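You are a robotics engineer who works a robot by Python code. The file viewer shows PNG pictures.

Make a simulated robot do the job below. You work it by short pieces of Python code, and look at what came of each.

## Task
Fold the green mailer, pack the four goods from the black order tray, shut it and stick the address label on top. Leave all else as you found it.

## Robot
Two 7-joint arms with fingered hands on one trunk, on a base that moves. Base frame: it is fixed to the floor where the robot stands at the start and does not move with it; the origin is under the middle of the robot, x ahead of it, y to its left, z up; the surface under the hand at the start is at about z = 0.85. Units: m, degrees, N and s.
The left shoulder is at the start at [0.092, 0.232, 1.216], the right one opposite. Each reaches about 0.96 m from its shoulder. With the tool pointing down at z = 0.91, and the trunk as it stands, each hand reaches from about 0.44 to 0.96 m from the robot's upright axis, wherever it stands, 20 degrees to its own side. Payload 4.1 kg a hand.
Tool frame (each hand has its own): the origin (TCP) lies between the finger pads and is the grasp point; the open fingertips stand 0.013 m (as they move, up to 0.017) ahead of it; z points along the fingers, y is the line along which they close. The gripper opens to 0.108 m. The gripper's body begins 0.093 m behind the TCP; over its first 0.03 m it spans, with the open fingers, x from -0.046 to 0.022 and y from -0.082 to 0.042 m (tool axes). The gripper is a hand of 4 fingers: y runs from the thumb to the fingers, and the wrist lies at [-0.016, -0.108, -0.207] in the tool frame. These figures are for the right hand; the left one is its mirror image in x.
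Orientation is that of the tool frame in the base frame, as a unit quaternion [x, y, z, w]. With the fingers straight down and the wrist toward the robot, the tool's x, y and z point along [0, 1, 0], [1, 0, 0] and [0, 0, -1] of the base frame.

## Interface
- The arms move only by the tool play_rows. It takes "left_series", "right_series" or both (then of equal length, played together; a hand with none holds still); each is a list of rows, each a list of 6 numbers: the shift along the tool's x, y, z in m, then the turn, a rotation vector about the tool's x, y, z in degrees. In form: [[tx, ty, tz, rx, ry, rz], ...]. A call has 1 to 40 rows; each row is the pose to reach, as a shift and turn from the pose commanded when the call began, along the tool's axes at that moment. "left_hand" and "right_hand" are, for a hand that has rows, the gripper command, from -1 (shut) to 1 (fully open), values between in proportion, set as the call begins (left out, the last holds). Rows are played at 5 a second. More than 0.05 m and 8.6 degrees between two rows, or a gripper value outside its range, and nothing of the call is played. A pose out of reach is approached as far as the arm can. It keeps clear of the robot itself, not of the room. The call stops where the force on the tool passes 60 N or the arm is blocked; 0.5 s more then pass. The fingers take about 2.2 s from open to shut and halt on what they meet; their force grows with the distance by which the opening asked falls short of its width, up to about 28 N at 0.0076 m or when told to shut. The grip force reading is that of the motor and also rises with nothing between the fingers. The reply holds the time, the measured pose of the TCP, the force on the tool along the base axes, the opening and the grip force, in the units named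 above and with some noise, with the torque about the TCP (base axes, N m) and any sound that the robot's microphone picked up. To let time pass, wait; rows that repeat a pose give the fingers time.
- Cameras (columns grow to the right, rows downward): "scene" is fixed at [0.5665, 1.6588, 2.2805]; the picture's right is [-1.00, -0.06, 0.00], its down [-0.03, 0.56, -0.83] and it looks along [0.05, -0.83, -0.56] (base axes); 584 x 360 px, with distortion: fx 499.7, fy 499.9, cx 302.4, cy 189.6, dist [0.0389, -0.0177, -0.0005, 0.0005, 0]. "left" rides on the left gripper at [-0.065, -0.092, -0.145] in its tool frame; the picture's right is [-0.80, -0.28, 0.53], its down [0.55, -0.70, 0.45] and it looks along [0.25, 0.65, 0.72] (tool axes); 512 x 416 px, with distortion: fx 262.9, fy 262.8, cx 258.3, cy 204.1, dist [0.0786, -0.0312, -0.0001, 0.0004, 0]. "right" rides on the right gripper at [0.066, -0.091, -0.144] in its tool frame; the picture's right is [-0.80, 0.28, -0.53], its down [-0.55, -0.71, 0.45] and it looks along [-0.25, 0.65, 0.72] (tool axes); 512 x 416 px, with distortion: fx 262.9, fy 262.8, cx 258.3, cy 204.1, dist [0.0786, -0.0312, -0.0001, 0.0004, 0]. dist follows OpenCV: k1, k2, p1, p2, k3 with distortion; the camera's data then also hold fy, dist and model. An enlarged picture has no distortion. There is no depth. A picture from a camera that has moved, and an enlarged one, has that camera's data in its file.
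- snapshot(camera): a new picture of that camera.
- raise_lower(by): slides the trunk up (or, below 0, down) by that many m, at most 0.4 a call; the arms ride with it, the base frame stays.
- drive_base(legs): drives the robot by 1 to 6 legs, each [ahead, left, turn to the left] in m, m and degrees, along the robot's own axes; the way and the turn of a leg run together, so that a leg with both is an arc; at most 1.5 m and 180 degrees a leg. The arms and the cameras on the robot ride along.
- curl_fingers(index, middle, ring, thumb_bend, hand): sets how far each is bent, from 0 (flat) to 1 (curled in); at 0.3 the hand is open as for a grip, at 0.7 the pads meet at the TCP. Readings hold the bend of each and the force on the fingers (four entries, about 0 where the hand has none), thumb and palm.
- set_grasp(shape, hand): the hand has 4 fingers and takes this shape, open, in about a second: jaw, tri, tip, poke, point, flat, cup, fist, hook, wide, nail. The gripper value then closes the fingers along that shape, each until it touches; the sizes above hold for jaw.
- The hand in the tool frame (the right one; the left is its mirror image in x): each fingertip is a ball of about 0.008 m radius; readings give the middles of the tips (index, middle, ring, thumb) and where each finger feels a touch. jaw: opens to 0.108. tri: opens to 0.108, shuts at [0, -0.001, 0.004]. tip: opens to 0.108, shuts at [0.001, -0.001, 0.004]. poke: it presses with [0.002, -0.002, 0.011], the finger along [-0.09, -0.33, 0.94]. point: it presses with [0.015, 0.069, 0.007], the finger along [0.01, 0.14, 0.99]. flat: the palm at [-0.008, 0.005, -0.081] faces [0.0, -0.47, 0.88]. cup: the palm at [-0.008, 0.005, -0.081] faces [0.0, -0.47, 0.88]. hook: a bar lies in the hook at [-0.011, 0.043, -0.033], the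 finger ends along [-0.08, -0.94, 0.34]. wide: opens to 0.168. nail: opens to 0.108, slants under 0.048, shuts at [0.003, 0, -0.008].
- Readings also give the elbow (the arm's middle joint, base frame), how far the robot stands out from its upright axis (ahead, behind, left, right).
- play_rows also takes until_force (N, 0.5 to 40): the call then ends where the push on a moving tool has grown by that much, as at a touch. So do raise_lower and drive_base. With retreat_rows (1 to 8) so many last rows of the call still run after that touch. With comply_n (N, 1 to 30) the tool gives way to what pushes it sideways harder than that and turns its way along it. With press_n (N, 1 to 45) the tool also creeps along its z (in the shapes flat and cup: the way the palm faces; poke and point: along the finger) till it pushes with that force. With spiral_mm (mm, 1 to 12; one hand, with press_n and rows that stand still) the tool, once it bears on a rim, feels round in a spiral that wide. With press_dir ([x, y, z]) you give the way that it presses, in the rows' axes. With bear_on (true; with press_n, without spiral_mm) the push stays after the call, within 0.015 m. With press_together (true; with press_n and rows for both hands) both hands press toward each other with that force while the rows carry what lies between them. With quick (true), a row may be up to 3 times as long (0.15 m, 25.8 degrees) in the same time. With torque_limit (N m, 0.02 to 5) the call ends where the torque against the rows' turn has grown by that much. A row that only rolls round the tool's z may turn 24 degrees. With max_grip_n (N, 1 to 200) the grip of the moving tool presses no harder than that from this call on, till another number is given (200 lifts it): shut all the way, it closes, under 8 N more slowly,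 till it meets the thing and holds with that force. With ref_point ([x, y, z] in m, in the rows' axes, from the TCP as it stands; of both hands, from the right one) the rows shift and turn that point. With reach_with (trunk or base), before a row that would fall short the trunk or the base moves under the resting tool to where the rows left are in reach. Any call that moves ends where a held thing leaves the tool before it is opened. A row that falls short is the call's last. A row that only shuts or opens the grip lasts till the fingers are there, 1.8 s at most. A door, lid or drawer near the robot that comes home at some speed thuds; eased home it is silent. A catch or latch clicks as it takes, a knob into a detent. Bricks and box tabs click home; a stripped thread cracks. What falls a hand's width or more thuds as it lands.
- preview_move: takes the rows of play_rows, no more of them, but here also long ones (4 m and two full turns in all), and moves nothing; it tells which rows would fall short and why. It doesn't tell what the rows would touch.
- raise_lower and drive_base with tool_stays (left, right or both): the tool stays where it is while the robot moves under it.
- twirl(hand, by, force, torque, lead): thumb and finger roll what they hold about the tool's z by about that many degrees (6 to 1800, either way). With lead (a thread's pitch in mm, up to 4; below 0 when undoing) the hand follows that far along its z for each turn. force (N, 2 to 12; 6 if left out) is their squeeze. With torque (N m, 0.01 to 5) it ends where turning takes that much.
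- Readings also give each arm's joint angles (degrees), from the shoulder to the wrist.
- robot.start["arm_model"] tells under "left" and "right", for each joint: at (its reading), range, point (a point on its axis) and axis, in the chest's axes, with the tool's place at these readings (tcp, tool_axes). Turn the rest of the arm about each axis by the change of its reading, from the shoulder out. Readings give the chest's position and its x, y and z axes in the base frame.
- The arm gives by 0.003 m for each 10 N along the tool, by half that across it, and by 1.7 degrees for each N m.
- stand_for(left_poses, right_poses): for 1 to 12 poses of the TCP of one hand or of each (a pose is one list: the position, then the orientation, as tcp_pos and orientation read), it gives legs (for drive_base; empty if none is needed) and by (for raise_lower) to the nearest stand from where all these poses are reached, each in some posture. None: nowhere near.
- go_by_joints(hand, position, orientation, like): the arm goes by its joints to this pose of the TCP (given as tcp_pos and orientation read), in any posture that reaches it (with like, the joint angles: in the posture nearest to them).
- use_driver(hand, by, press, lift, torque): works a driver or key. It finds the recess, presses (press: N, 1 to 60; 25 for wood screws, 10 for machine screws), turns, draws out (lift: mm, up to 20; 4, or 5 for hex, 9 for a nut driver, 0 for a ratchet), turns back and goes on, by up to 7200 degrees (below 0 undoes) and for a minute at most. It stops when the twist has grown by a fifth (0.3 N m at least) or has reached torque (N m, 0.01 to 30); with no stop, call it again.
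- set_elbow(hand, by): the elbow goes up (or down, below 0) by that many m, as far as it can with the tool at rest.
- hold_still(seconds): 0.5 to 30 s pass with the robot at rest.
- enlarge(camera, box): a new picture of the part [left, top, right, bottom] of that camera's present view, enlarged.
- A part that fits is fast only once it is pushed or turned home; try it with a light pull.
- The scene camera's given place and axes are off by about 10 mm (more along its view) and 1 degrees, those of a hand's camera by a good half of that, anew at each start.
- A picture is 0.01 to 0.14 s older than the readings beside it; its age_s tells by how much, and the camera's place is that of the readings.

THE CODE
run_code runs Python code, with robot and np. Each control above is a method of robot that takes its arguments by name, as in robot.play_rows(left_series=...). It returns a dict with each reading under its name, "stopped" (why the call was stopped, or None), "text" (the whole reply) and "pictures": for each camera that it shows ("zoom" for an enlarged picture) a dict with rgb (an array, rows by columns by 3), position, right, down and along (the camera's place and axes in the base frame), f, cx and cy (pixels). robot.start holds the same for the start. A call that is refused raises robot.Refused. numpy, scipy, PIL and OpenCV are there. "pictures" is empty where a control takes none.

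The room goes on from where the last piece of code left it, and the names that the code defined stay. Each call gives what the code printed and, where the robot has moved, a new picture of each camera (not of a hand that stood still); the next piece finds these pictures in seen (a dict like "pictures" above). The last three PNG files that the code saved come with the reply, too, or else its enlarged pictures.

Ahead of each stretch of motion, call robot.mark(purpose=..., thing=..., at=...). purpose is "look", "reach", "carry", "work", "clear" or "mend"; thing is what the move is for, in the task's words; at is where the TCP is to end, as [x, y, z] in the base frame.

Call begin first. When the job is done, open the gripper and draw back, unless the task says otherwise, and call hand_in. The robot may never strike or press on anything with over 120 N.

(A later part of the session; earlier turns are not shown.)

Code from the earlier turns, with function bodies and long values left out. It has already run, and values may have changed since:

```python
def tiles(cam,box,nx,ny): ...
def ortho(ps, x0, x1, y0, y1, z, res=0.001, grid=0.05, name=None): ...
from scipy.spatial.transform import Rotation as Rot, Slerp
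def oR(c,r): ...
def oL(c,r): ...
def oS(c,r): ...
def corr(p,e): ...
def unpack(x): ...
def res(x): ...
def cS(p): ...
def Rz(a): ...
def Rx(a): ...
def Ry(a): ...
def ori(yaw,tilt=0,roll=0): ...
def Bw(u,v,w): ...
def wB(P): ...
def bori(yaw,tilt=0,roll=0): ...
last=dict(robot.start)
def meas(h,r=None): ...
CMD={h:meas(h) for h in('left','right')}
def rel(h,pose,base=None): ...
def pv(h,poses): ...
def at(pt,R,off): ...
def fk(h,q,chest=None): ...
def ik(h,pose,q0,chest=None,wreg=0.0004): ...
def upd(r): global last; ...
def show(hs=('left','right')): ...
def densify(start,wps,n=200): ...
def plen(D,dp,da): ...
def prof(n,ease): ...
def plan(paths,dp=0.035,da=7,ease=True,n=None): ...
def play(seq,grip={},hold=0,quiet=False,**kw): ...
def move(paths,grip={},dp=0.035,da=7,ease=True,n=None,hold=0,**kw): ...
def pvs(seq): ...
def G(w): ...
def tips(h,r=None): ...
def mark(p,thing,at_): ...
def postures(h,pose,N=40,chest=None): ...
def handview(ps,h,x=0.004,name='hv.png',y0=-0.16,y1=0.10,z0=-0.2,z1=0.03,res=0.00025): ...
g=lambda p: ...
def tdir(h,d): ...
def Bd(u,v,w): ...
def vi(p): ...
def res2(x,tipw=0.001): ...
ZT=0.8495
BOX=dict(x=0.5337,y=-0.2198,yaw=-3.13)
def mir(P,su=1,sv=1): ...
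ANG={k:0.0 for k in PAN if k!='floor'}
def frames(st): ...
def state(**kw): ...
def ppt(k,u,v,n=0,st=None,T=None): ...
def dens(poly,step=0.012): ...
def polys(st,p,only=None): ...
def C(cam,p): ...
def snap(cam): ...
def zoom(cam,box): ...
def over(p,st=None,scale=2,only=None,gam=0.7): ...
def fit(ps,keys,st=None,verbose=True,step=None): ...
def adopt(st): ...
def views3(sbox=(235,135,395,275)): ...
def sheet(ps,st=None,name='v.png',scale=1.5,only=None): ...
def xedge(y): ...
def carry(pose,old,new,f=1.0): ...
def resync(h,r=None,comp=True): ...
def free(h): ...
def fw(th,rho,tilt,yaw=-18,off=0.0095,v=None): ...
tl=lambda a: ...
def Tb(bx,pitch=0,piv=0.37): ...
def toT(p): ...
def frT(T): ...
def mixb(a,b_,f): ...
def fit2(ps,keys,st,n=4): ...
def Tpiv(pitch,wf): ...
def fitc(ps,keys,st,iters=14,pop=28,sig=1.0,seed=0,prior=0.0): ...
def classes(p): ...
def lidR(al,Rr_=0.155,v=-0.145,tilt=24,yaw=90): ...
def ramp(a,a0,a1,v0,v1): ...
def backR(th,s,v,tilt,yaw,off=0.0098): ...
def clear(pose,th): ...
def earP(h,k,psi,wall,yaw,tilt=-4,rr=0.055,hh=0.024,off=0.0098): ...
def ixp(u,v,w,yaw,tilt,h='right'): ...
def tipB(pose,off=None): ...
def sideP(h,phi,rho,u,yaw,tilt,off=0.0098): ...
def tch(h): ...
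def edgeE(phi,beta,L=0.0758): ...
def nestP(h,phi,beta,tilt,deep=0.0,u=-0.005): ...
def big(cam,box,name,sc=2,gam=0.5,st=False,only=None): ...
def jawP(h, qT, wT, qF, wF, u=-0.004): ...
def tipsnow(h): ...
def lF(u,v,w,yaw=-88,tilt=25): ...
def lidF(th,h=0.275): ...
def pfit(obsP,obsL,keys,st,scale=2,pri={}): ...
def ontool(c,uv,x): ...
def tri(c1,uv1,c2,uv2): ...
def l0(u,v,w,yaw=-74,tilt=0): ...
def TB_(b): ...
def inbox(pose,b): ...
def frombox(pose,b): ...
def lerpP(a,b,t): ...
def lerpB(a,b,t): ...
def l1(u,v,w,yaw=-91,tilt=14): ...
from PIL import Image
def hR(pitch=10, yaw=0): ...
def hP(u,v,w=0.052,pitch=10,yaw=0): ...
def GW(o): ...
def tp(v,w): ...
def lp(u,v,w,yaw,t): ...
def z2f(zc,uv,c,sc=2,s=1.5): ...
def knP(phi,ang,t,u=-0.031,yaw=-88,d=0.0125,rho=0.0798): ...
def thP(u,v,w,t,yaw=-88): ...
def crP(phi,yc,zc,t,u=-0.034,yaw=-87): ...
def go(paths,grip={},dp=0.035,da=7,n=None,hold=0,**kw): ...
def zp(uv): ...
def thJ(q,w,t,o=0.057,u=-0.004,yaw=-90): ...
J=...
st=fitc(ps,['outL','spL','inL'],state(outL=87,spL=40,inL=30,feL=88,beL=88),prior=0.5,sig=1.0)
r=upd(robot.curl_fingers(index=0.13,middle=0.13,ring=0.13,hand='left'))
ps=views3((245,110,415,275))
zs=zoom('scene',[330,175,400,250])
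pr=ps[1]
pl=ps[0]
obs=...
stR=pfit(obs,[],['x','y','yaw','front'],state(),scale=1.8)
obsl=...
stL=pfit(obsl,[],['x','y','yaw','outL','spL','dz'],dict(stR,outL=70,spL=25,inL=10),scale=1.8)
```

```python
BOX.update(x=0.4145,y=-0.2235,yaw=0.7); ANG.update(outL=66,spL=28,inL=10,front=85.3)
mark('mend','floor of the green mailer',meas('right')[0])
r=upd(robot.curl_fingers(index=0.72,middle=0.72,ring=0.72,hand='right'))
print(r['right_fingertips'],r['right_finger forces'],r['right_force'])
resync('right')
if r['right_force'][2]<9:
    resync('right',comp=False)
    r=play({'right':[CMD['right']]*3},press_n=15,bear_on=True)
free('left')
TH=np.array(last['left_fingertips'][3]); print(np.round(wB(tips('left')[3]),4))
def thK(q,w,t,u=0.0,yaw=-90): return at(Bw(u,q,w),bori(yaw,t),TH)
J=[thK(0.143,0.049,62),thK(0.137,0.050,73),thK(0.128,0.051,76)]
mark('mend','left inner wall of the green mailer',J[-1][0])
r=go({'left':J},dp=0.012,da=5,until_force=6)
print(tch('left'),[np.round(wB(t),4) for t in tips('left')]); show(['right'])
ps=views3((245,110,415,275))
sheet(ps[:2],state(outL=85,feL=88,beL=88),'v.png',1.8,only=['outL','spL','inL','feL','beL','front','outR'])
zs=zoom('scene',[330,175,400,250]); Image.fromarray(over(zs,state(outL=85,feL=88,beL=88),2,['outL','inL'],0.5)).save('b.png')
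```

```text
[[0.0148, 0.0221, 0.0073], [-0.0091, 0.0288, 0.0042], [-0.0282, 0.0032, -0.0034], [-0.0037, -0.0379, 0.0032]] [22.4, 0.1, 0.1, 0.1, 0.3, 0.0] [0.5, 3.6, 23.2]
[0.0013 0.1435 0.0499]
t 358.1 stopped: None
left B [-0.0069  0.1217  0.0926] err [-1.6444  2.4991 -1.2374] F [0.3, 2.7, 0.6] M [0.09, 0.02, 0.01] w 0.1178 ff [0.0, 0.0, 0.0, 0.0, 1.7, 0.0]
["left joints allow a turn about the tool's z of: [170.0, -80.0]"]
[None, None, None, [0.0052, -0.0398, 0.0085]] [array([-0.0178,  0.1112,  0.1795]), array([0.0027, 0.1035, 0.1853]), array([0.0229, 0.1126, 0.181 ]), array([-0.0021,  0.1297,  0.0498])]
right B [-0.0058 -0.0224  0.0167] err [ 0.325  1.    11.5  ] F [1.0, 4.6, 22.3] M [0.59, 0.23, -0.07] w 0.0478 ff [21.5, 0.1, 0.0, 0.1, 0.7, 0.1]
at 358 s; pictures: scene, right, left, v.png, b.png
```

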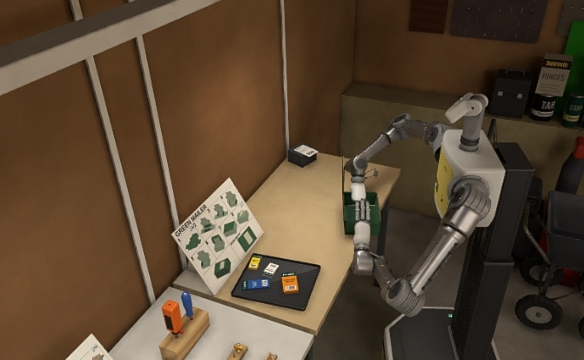

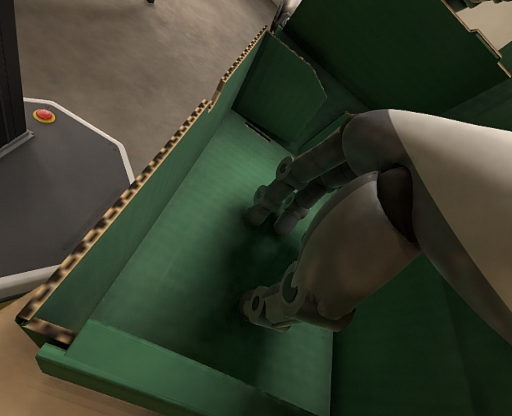

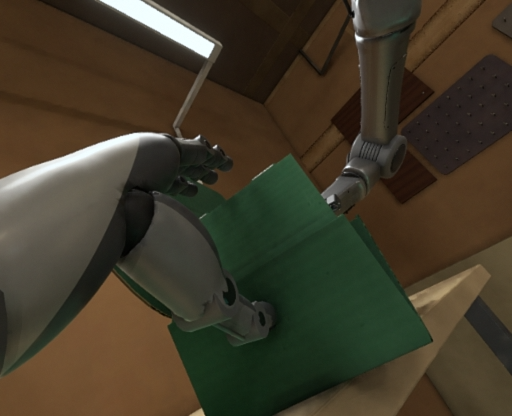

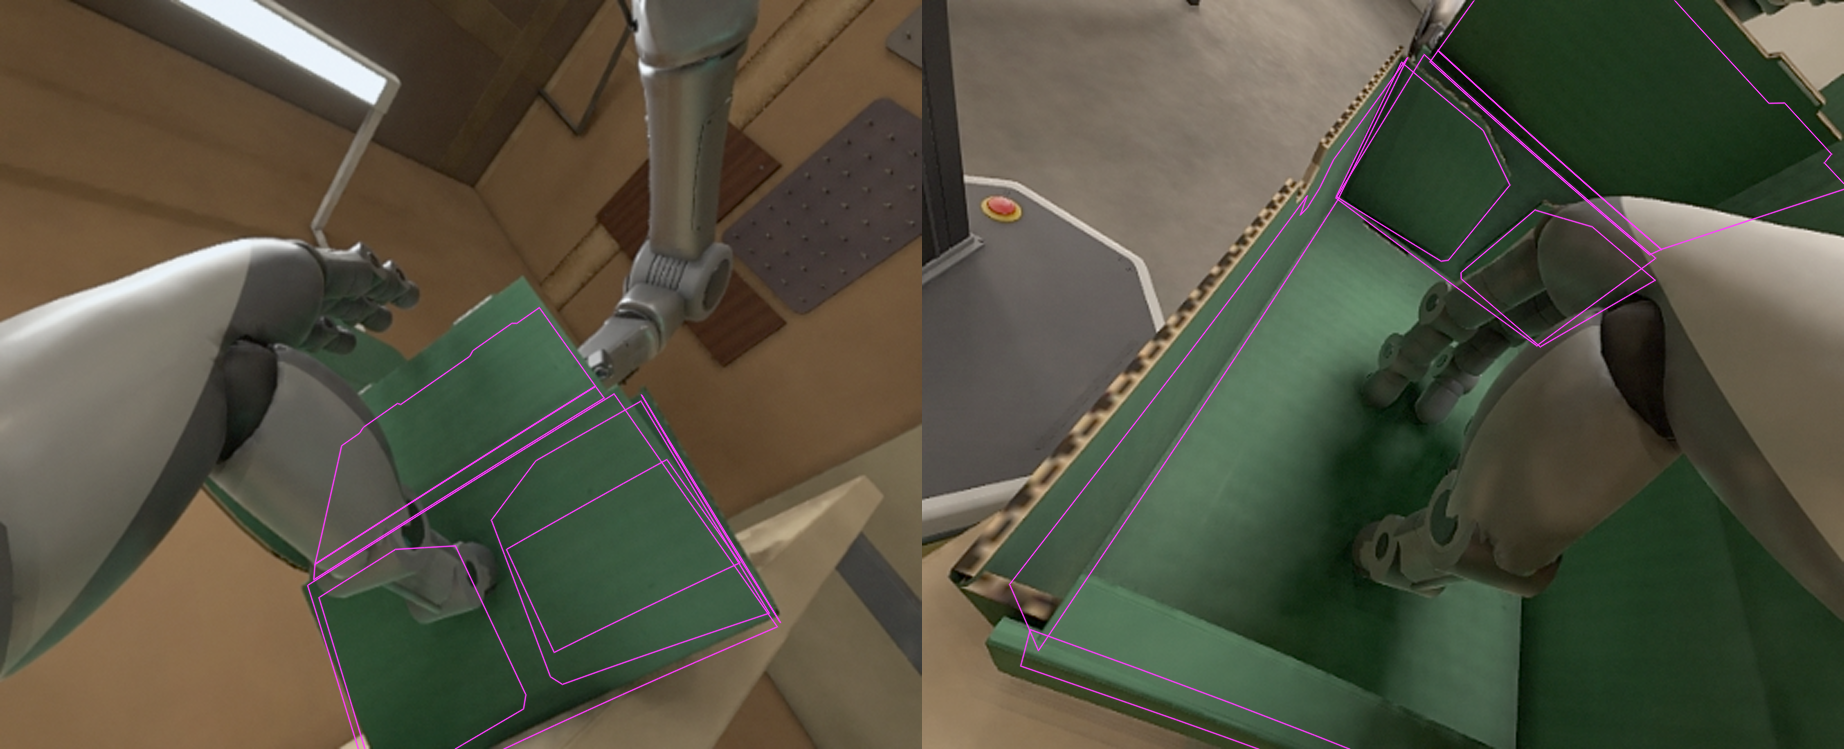

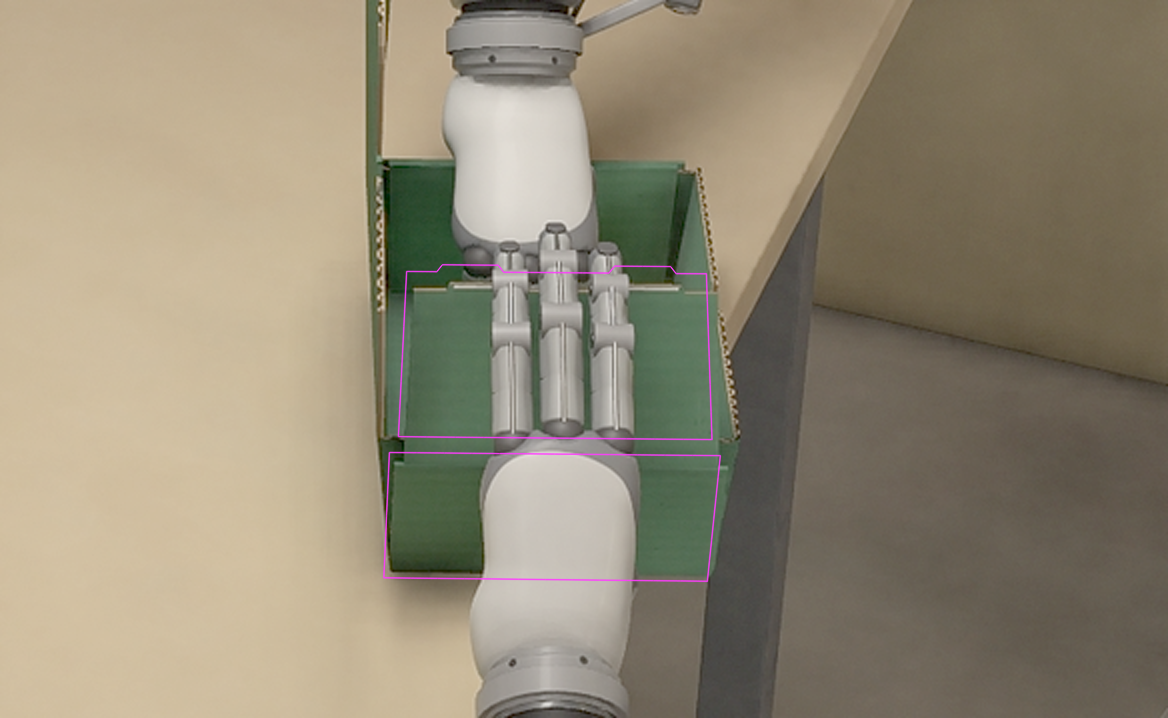

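```python
resync('right',comp=False); pm,Rm=CMD['right']
piv=pm+Rm@np.array([-0.0037,-0.0379,0.012]); ax=Rm[:,0]
def rotP(P,piv,ax,deg):
    Rr=Rot.from_rotvec(np.asarray(ax)/np.linalg.norm(ax)*np.radians(deg)).as_matrix(); return (piv+Rr@(P[0]-piv),Rr@P[1])
Q=rotP(CMD['right'],piv,ax,-9); print(np.round(Q[1][:,2],3),np.round(wB(Q[0]),4))
assert Q[1][1,2]>0.1
resync('right'); Q=rotP(CMD['right'],piv,ax,-9)
mark('mend','floor of the green mailer',Q[0])
r=move({'right':[Q]},n=4,hold=2,press_n=18,bear_on=True,press_dir=tdir('right',[0,0,-1]))
print(r['right_fingertips'])
mark('work','left inner wall of the green mailer',CMD['left'][0])
r=upd(robot.curl_fingers(index=0.53,middle=0.53,ring=0.53,hand='left'))
print(r['stopped'],r['left_bend'],tch('left'),[np.round(wB(t),4) for t in tips('left')],r['right_fingertips']); show()
ps=views3((245,110,415,275))
sheet(ps[:2],False,'v.png',1.8)
zs=zoom('scene',[330,175,400,250]); Image.fromarray(over(zs,False,2,None,0.5)).save('b.png')
```

```text
[-0.005  0.186 -0.983] [-0.0058 -0.0249  0.0224]
t 359.2 stopped: stopped in row 4 (right hand): the held thing left the tool; the commanded pose is now the measured one
right B [-0.0048 -0.0269  0.0196] err [0.25  0.075 1.55 ] F [1.0, 0.3, 3.1] M [-0.08, -0.02, 0.02] w 0.0399 ff [0.0, 0.0, 0.0, 0.0, 2.5, 0.1]
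["right joints allow a turn about the tool's z of: [30.0, -360.0]", 'stopped in row 4 (right hand): the held thing left the tool; the commanded pose is now the measured one']
[[0.0139, 0.0138, 0.0048], [-0.0091, 0.0288, 0.0042], [-0.0282, 0.0032, -0.0034], [-0.0037, -0.0379, 0.0032]]
None [0.43, 0.49, 0.46, 0.39] [[-0.0109, 0.0425, -0.0174], [0.0091, 0.0432, -0.0174], [0.0319, 0.0453, -0.017], [0.0062, -0.0472, 0.005]] [array([-0.0154,  0.1071,  0.1358]), array([0.0029, 0.1068, 0.1268]), array([0.0215, 0.1102, 0.132 ]), array([0.0006, 0.1334, 0.0428])] [[0.0139, 0.0138, 0.0048], [-0.0091, 0.0288, 0.0042], [-0.0282, 0.0032, -0.0034], [-0.004, -0.0391, 0.0028]]
left B [-0.0056  0.1216  0.0941] err [-0.3444  2.3991  0.2626] F [0.4, 3.1, 0.9] M [0.23, -0.2, 0.02] w 0.0823 ff [6.3, 1.0, 5.0, 0.1, 9.9, 0.0]
right B [-0.0042 -0.028   0.0182] err [ 0.85  -0.925  0.15 ] F [0.2, -1.4, 4.3] M [-0.18, 0.0, 0.03] w 0.041 ff [0.0, 0.0, 0.0, 0.1, 4.5, 0.1]
at 361 s; pictures: scene, right, left, v.png, b.png
```

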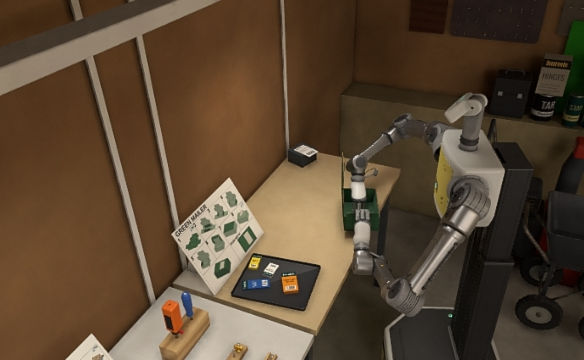

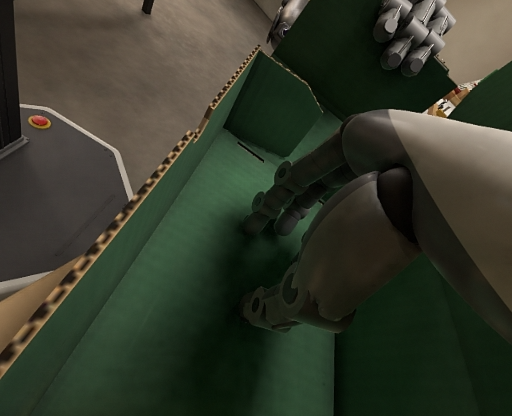

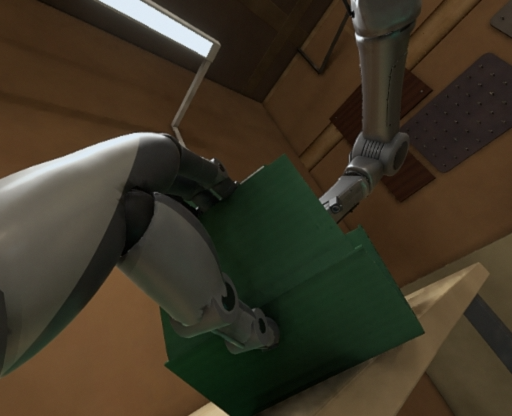

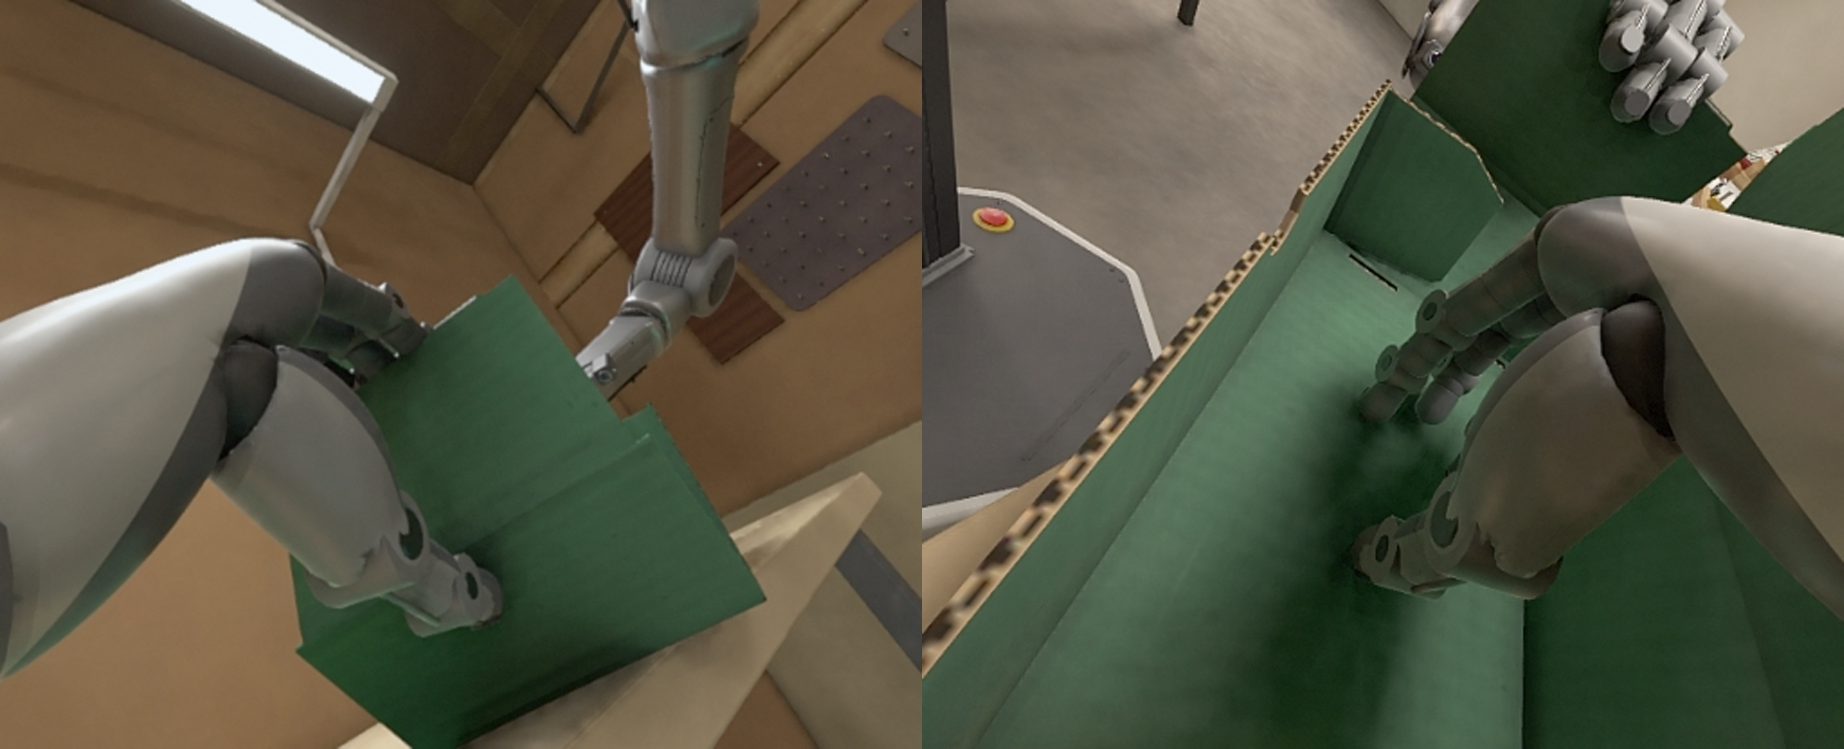

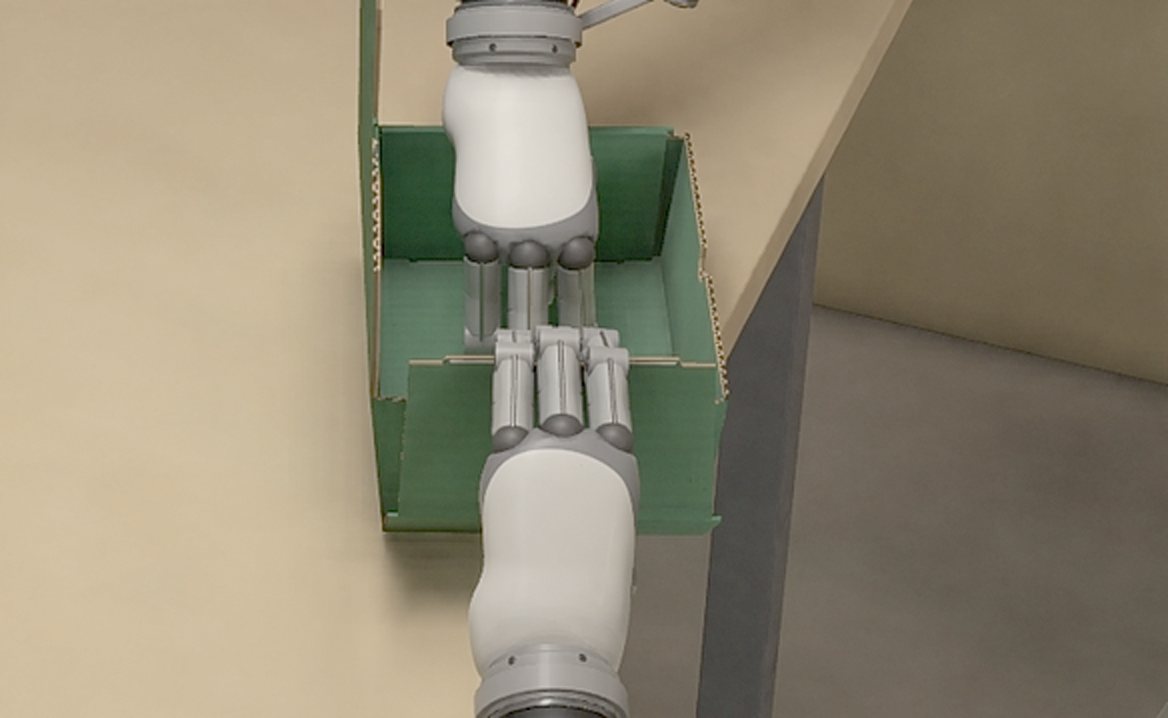

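```python
resync('right',comp=False); pm,Rm=CMD['right']
Rr=bori(90,0)
Q1=(Bw(-0.008,-0.040,0.06),bori(90,4)); Q2=(Bw(-0.010,-0.065,0.112),Rr); Q3=(Bw(-0.010,-0.135,0.115),Rr)
mark('mend','right wall of the green mailer',Q3[0])
r=go({'right':[Q1,Q2,Q3]},grip={'right':G(0.05)},dp=0.028)
print(r['right_shape'],r['right_fingertips']); show(['left'])
ps=views3((245,110,415,275))
st=fitc(ps,['x','y','yaw','outL','spL','inL','roll','dz','back','lid'],state(y=-0.25,outL=45,spL=35,inL=20,feL=76,beL=78),prior=0.5,sig=1.2,iters=20)
sheet(ps,st,'v.png',1.5)
```

```text
t 361.7 stopped: stopped in row 3 (left hand): the held thing left the tool; the commanded pose is now the measured one
right B [-0.0068 -0.033   0.0373] err [0. 0. 0.] F [0.0, -0.3, 0.3] M [-0.01, 0.03, 0.0] w 0.0483 ff [0.0, 0.0, 0.1, 0.1, 0.0, 0.0]
["right joints allow a turn about the tool's z of: [30.0, -360.0]", 'stopped in row 3 (left hand): the held thing left the tool; the commanded pose is now the measured one']
t 364.3 stopped: None
right B [-0.0081 -0.1332  0.1152] err [1.85   1.8121 0.2   ] F [0.9, -0.1, 0.5] M [-0.02, 0.01, 0.01] w 0.0483 ff [0.0, 0.0, 0.0, 0.0, 0.0, 0.0]
["right joints allow a turn about the tool's z of: [40.0, -290.0]"]
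jaw [[0.008, 0.0333, 0.0052], [-0.0091, 0.033, 0.004], [-0.0279, 0.0328, 0.0006], [-0.0034, -0.0326, 0.0023]]
left B [-0.0057  0.1201  0.0929] err [-0.5  0.   0. ] F [0.7, -0.1, -0.4] M [0.0, -0.03, 0.0] w 0.0606 ff [0.1, 0.0, 0.1, 0.0, 0.0, 0.0]
{'x': 0.4215, 'y': -0.2706, 'yaw': 2.4, 'outL': 49.2, 'spL': 33.2, 'inL': 14.1, 'roll': 2.1, 'dz': 0.0006, 'back': 83.7, 'lid': 4.5} -41188
at 364 s; pictures: scene, right, left, v.png
```

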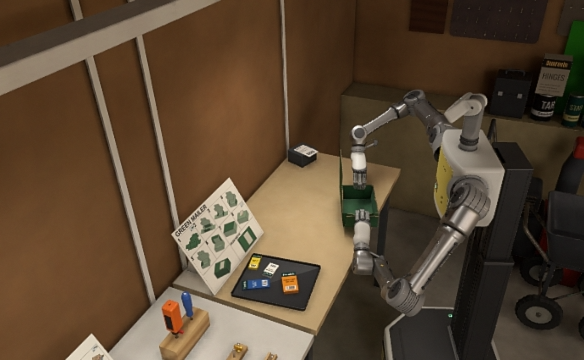

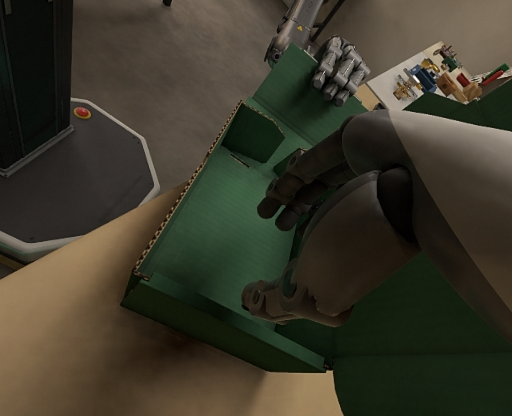

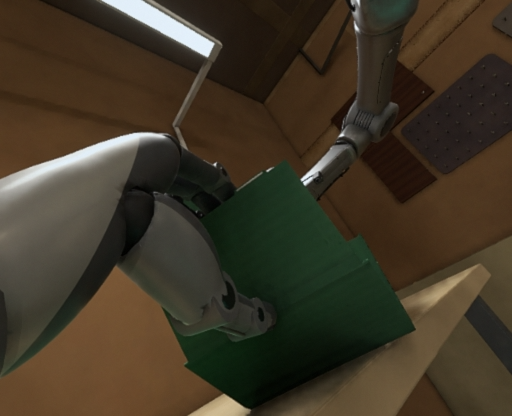

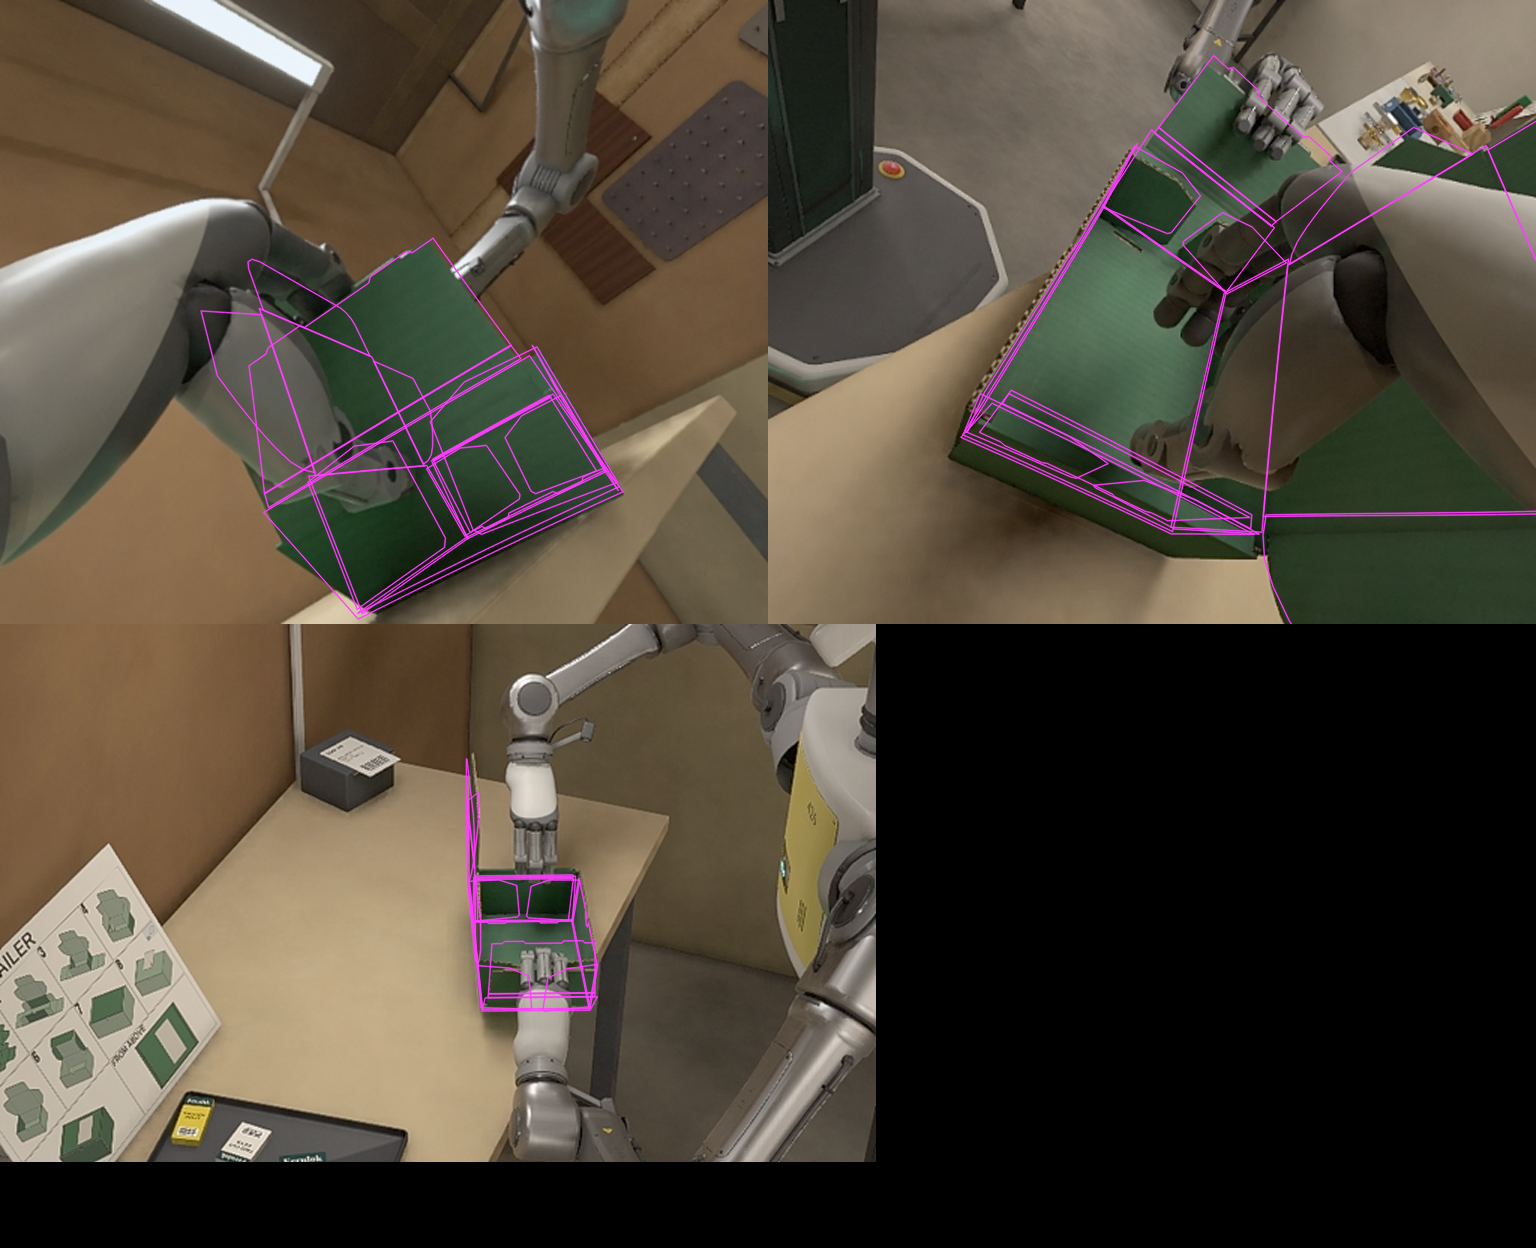

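```python
pr=ps[1]; pl=ps[0]
obs=[(pr,np.array([180,457.]),'outR',(-0.0755,-0.113,-0.00135)),(pr,np.array([198,414.]),'outR',(-0.0755,-0.1928,-0.00135)),(pr,np.array([404,557.]),'outR',(0.0755,-0.113,-0.00135)),(pr,np.array([346,231.]),'floor',(-0.0560,0.1073,0.00135)),(pr,np.array([374,249.]),'floor',(-0.0226,0.1073,0.00135)),(pr,np.array([361,149.]),'front',(-0.1526,0.1108,0))]
stR=pfit(obs,[],['x','y','yaw','front'],state(y=-0.28),scale=1.5)
obsl=[(pl,np.array([622,493.]),'outL',(-0.0755,0.113,-0.00135)),(pl,np.array([374,614.]),'outL',(0.0755,0.113,-0.00135)),(pl,np.array([560,388.]),'outL',(-0.0755,0.1928,-0.00135)),(pl,np.array([277,549.]),'outL',(0.0755,0.1928,-0.00135)),(pl,np.array([428,241.]),'inL',(-0.0683,0.2753,-0.00135))]
stL=pfit(obsl,[],['x','y','yaw','outL','spL','dz'],dict(stR,outL=40,spL=25,inL=10),scale=1.5)
s_=dict(stR,outL=stL['outL'],spL=stL['spL'],inL=10,feL=74,beL=78,back=86,lid=1)
sheet(ps,s_,'v.png',1.5)
zs=zoom('scene',[330,170,400,245]); Image.fromarray(over(zs,s_,2,['outL','inL','outR','front'],0.5)).save('b.png')
print([np.round(t,4) for t in tips('left')], np.round(ppt('inL',0,0.2753,0,s_),4))
```

```text
{'x': 0.4204, 'y': -0.2835, 'yaw': 1.6955, 'front': 84.5484} [-5. -3.  8.  3. -7. -1. -2.  0. -1.  3. -1.  2.]
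{'x': 0.4226, 'y': -0.2871, 'yaw': 2.7021, 'outL': 36.6811, 'spL': 25.1646, 'dz': 0.0021} [ 2.  0. -0. -1. -4.  4. -0. -1.  4. -3.]
[array([ 0.398 , -0.1144,  0.9708]), array([ 0.4172, -0.1157,  0.9708]), array([ 0.4355, -0.1109,  0.9721]), array([ 0.4125, -0.095 ,  0.9015])] [ 0.4143 -0.0798  0.9765]
at 364 s; pictures: v.png, b.png
```

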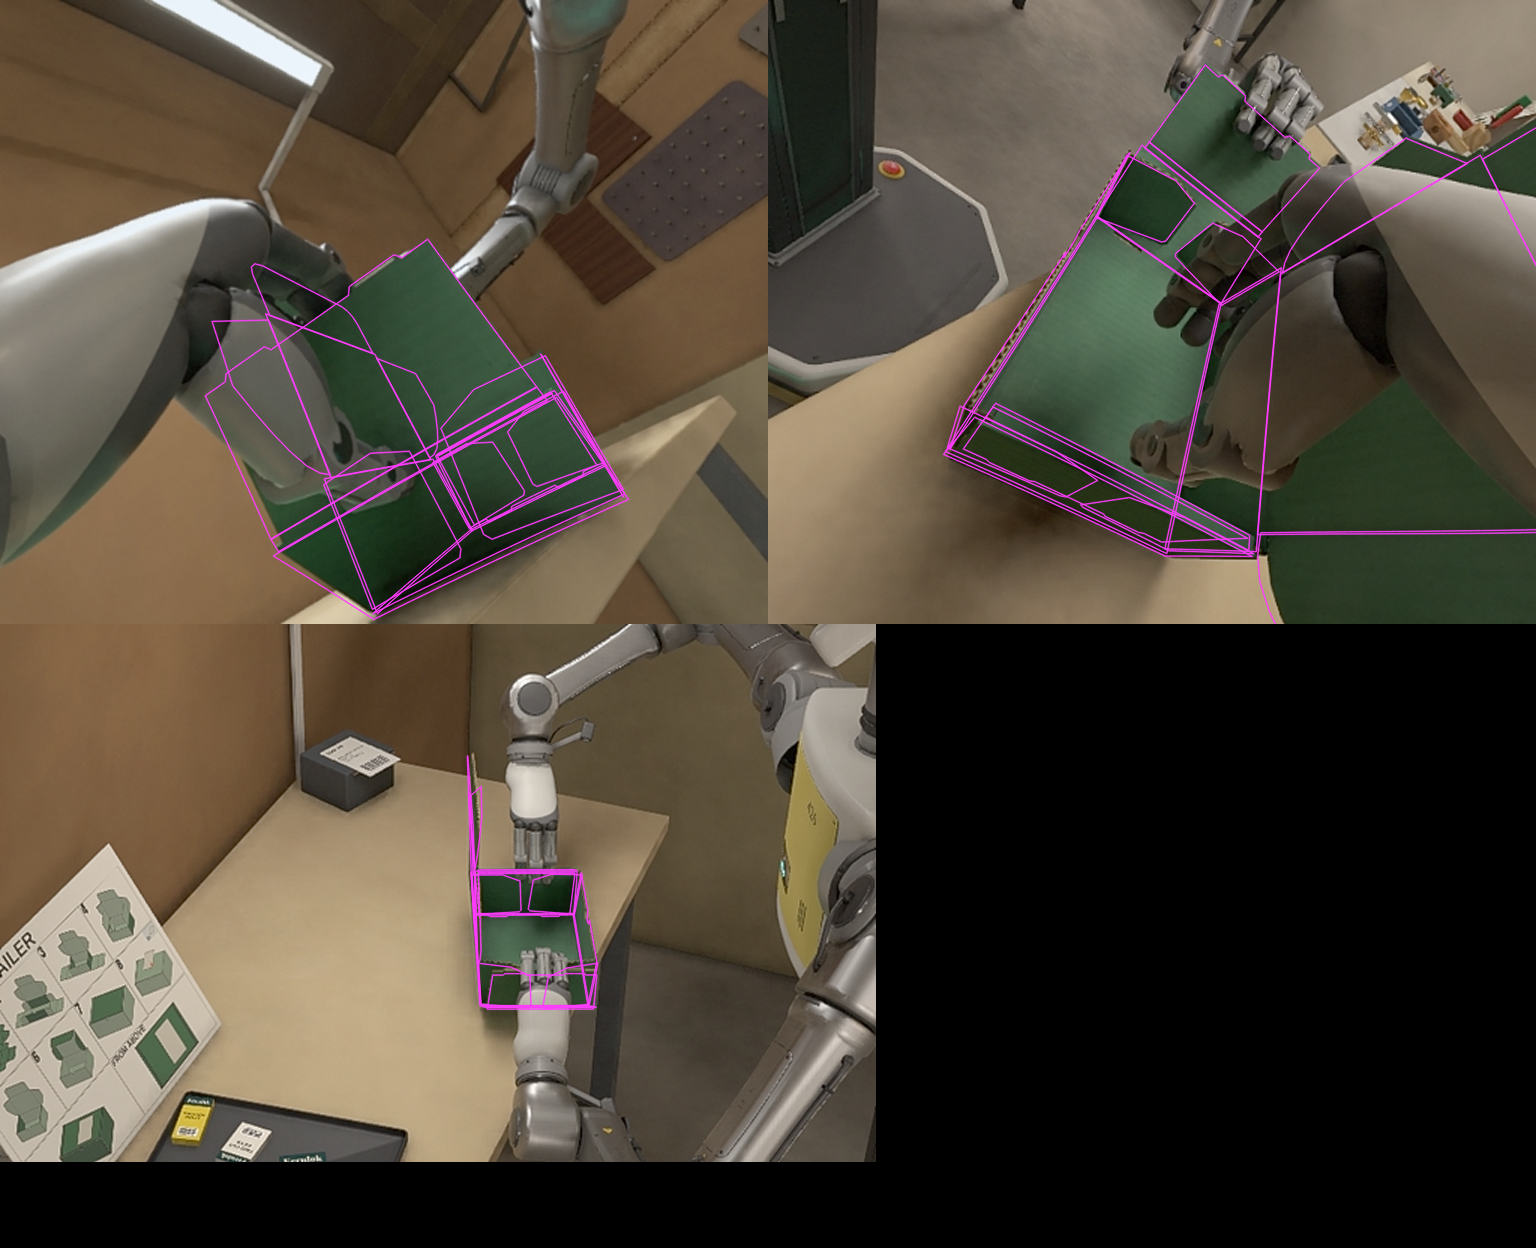

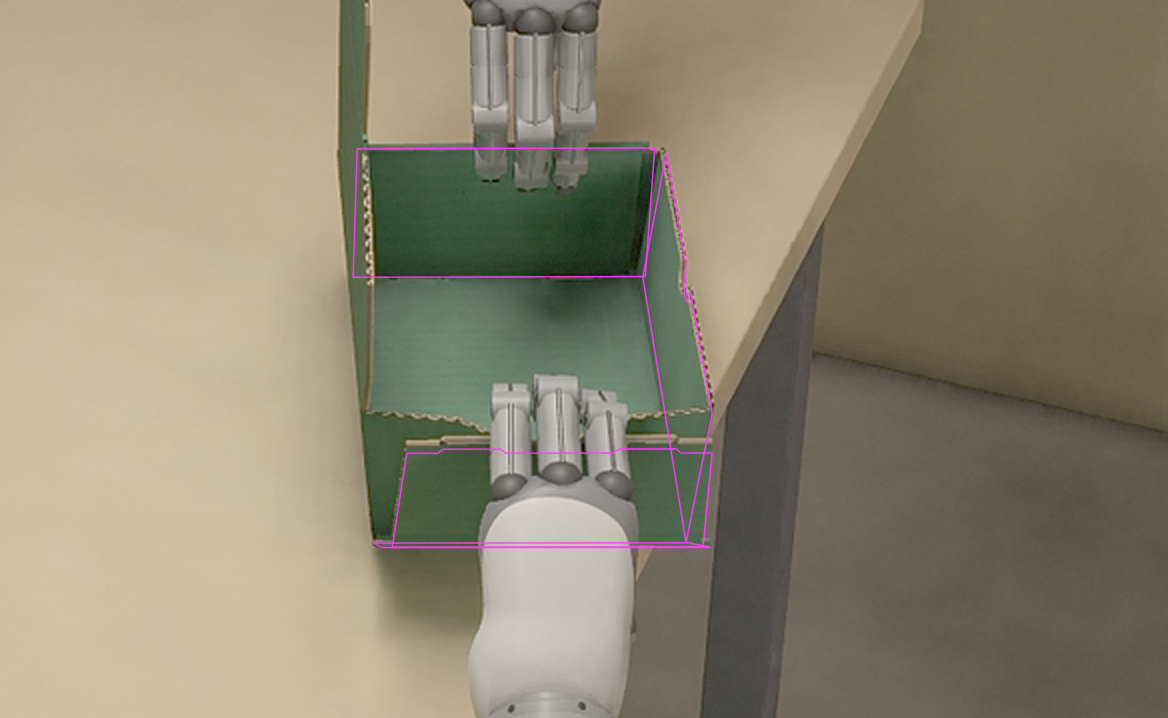

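```python
BOX.update(x=0.422,y=-0.2845,yaw=2.0); ANG.update(outL=38,spL=26,inL=11,feL=74,beL=78,front=85,back=86,lid=1)
free('right')
Rr=bori(90,0)
Q1=(Bw(-0.008,-0.109,0.108),Rr); Q2=(Bw(-0.008,-0.1095,0.058),Rr)
mark('reach','right wall of the green mailer',Q2[0])
r=go({'right':[Q1,Q2]},dp=0.022)
assert not r['stopped']
r=play({'right':[Q2]*3},grip={'right':-1},max_grip_n=200)
print(r['right_fingertips'],tch('right'))
if not r['stopped'] and r['right_finger_force']>15:
    resync('right',comp=False)
    Q3=(CMD['right'][0]+np.array([0,0,-0.010]),CMD['right'][1])
    mark('work','right wall of the green mailer',CMD['right'][0])
    r=move({'right':[Q3]},n=3,hold=1)
pm,Rm=meas('right'); print([None if t is None else np.round(wB(pm+Rm@np.array(t)),4) for t in tch('right')]); show(['left'])
ps=views3((245,110,415,275))
sheet(ps[:2],state(),'v.png',1.8)
```

```text
t 365.9 stopped: None
right B [-0.0079 -0.1069  0.0577] err [-0.0264  2.6125 -0.3   ] F [-1.2, 0.2, 0.0] M [0.0, -0.01, 0.03] w 0.0483 ff [0.0, 0.0, 0.0, 0.0, 0.0, 0.0]
["right joints allow a turn about the tool's z of: [50.0, -290.0]"]
t 368.4 stopped: None
right B [-0.0074 -0.1078  0.0586] err [0.5736 1.7125 0.6   ] F [0.5, -0.4, 0.2] M [0.01, 0.04, 0.0] w 0.0 ff [20.2, 5.6, 4.5, 0.1, 30.5, 0.0]
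["right joints allow a turn about the tool's z of: [50.0, -290.0]"]
[[0.0105, 0.0037, 0.0048], [-0.0105, 0.0052, 0.0027], [-0.0266, 0.005, 0.0004], [-0.0001, -0.0152, 0.0037]] [[0.0101, -0.0012, 0.0051], [-0.0102, 0.0002, 0.0031], [-0.0273, 0.0001, -0.0003], [0.0006, -0.0101, 0.0036]]
t 369.7 stopped: None
right B [-0.0084 -0.1079  0.0568] err [-1.  -0.1  8.2] F [-2.9, -4.8, 19.6] M [-0.13, 0.02, 0.05] w 0.0 ff [18.4, 7.8, 4.2, 0.0, 34.8, 0.1]
["right joints allow a turn about the tool's z of: [50.0, -290.0]"]
[array([-0.0171, -0.1091,  0.0514]), array([ 0.0026, -0.1076,  0.0541]), array([ 0.0182, -0.1072,  0.0564]), array([-0.0077, -0.1179,  0.0522])]
left B [-0.0084  0.1816  0.0921] err [-0.5  0.2 -0.8] F [-0.7, 0.3, 0.4] M [0.01, 0.0, 0.02] w 0.0606 ff [0.0, 0.0, 0.0, 0.1, 0.0, 0.1]
at 370 s; pictures: scene, right, v.png
```

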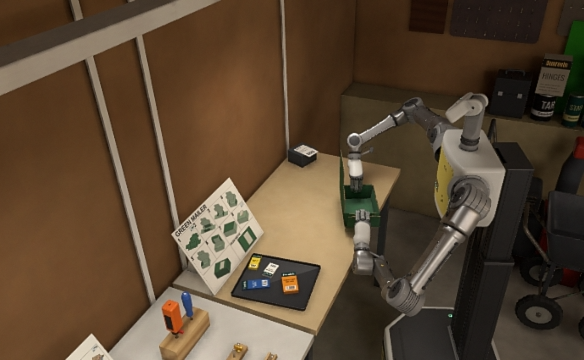

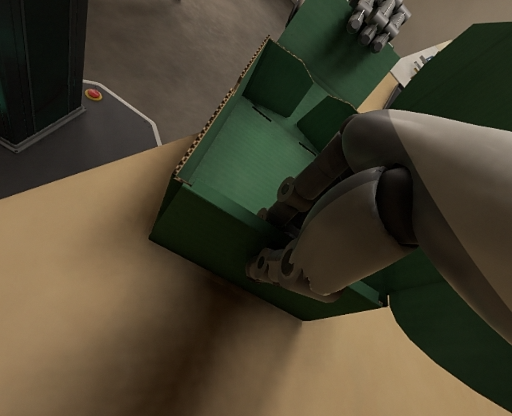

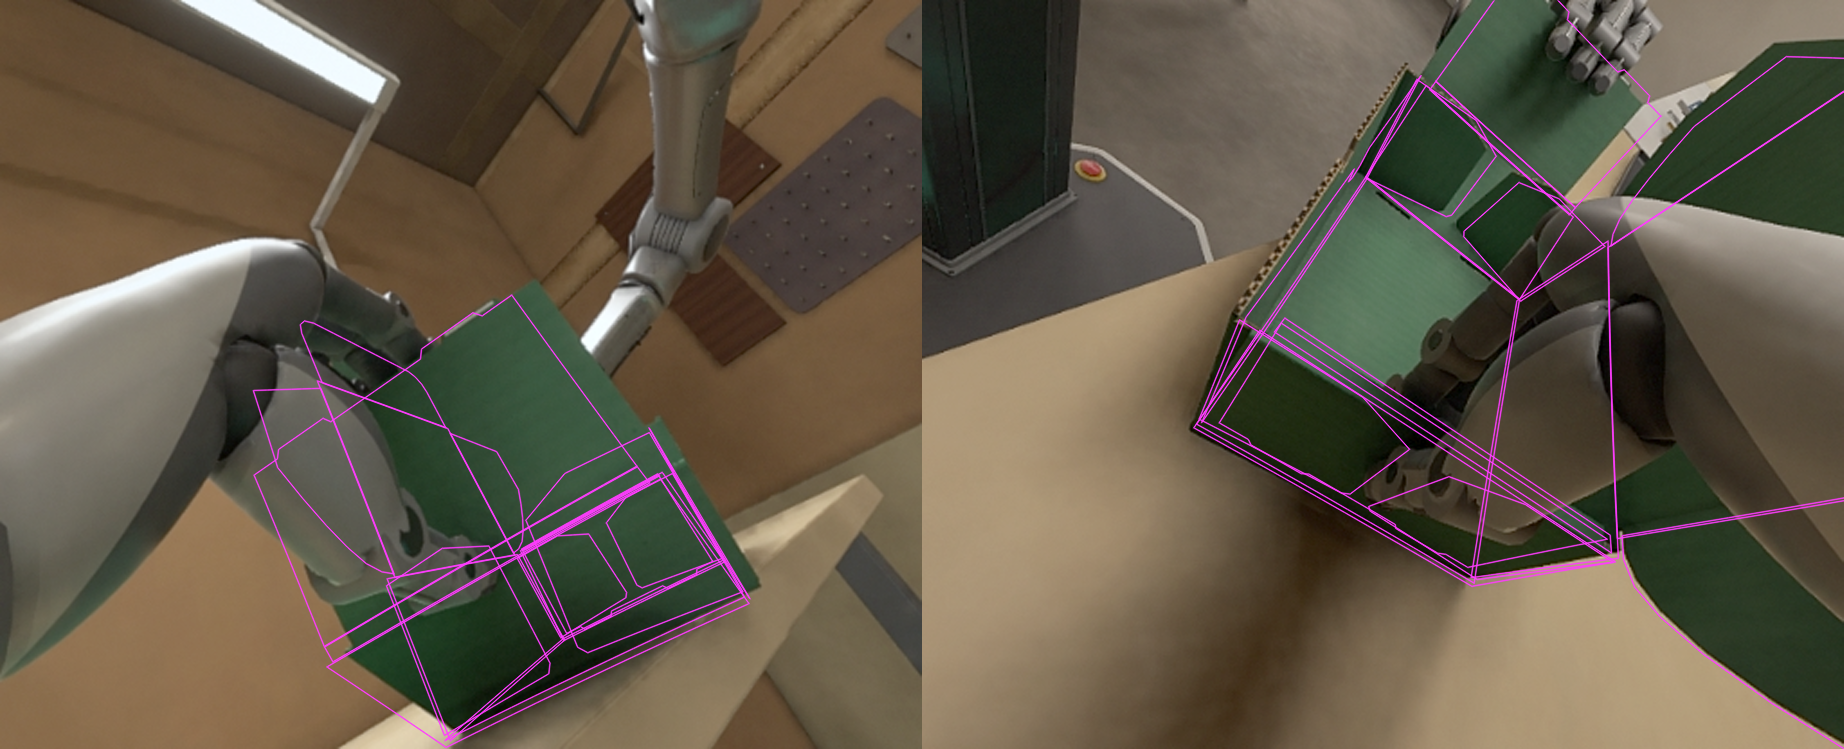

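```python
pr=ps[1]; pl=ps[0]
obs=[(pr,np.array([268,429.]),'outR',(-0.0755,-0.113,-0.00135)),(pr,np.array([310,322.]),'outR',(-0.0755,-0.1928,-0.00135)),(pr,np.array([546,583.]),'outR',(0.0755,-0.113,-0.00135)),(pr,np.array([453,189.]),'floor',(-0.0560,0.1073,0.00135)),(pr,np.array([487,217.]),'floor',(-0.0226,0.1073,0.00135)),(pr,np.array([485,64.]),'front',(-0.1526,0.1108,0))]
stR=pfit(obs,[],['x','y','yaw','front','roll'],state(),scale=1.8,pri={'roll':0.5})
obsl=[(pl,np.array([760,586.]),'outL',(-0.0755,0.113,-0.00135)),(pl,np.array([455,729.]),'outL',(0.0755,0.113,-0.00135)),(pl,np.array([681,460.]),'outL',(-0.0755,0.1928,-0.00135)),(pl,np.array([349,651.]),'outL',(0.0755,0.1928,-0.00135)),(pl,np.array([537,282.]),'inL',(-0.0683,0.2753,-0.00135))]
stL=pfit(obsl,[],['x','y','yaw','outL','spL','dz'],dict(stR,roll=0),scale=1.8)
```

```text
{'x': 0.4148, 'y': -0.2854, 'yaw': 3.1862, 'front': 85.9146, 'roll': 0.1234} [-11.  -3.   9.   4.  -4.  -4.  -1.   1.   2.   2.  -0.   0.]
{'x': 0.4187, 'y': -0.2898, 'yaw': 3.9441, 'outL': 37.1749, 'spL': 26.6197, 'dz': 0.0031} [-1. -1.  3.  2.  1.  1. -3. -2. -0.  0.]
at 370 s; pictures: none, as the robot has not moved
```

```python
BOX.update(x=0.4175,y=-0.2875,yaw=3.6); ANG.update(outL=37.5,spL=26.5)
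mark('work','left side wall of the green mailer',thK(0.1265,0.058,80)[0])
r=upd(robot.curl_fingers(index=0.06,middle=0.06,ring=0.06,hand='left'))
print(r['stopped'],r['left_fingertips'],[np.round(wB(t),4) for t in tips('left')])
free('left')
TH=np.array(last['left_fingertips'][3])
def thA(phi,rho,t,yaw,u=-0.004,off=0.0105):
    a=np.radians(phi); return thK(0.113+rho*np.cos(a)+off*np.sin(a),0.00135+rho*np.sin(a)-off*np.cos(a),t,u,yaw)
J=[thK(0.187,0.039,77,-0.004,-86),thA(38,0.069,78,-82),thA(52,0.066,79,-80),thA(68,0.063,80,-78),thA(87,0.060,80,-78)]
for P in J:
    q=P[0]+P[1]@np.array([0.016,-0.108,-0.207]); print(np.round(wB(P[0]+P[1]@TH),3),'wrist w %.3f gap %.3f'%(q[2]-ZT,xedge(q[1]-0.015)-q[0]-0.045))
print(pvs(plan({'left':J})))
if not r['stopped']:
    r=go({'left':J},dp=0.010,da=5,until_force=12)
print(tch('left'),[np.round(wB(t),4) for t in tips('left')]); show(['right'])
ps=views3((245,110,415,275))
sheet(ps[:2],state(outL=87,feL=88,beL=88),'v.png',1.8,only=['outL','spL','inL','feL','beL','front','outR'])
```

```text
None [[-0.0103, 0.0885, -0.0119], [0.0118, 0.0919, -0.0043], [0.033, 0.0884, -0.0137], [0.005, -0.0418, 0.0018]] [array([-0.0098,  0.1755,  0.181 ]), array([0.0118, 0.1661, 0.1826]), array([0.0335, 0.1748, 0.1816]), array([0.0072, 0.1927, 0.0513])]
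[-0.004  0.187  0.039] wrist w 0.021 gap 0.038
[-0.004  0.174  0.036] wrist w 0.014 gap 0.047
[-0.004  0.162  0.047] wrist w 0.022 gap 0.049
[-0.004  0.146  0.056] wrist w 0.027 gap 0.049
[-0.004  0.127  0.061] wrist w 0.032 gap 0.040
['every row is in reach']
t 374.9 stopped: None
left B [-0.0092  0.122   0.1017] err [-1.5164  1.7036 -0.4958] F [0.1, 2.6, -0.9] M [0.05, 0.03, 0.04] w 0.1283 ff [0.0, 0.0, 0.1, 0.0, 1.7, 0.0]
["left joints allow a turn about the tool's z of: [200.0, -50.0]"]
[None, None, None, [0.0024, -0.0402, 0.0099]] [array([-0.0219,  0.1216,  0.2031]), array([0.0026, 0.1181, 0.2078]), array([0.0223, 0.1292, 0.2013]), array([-0.0064,  0.1274,  0.06  ])]
right B [-0.0067 -0.1048  0.0568] err [-1.   0.   8.2] F [-2.1, -3.7, 19.8] M [-0.17, 0.02, 0.05] w 0.0 ff [18.6, 7.7, 4.3, 0.1, 34.5, 0.1]
at 375 s; pictures: scene, left, v.png
```

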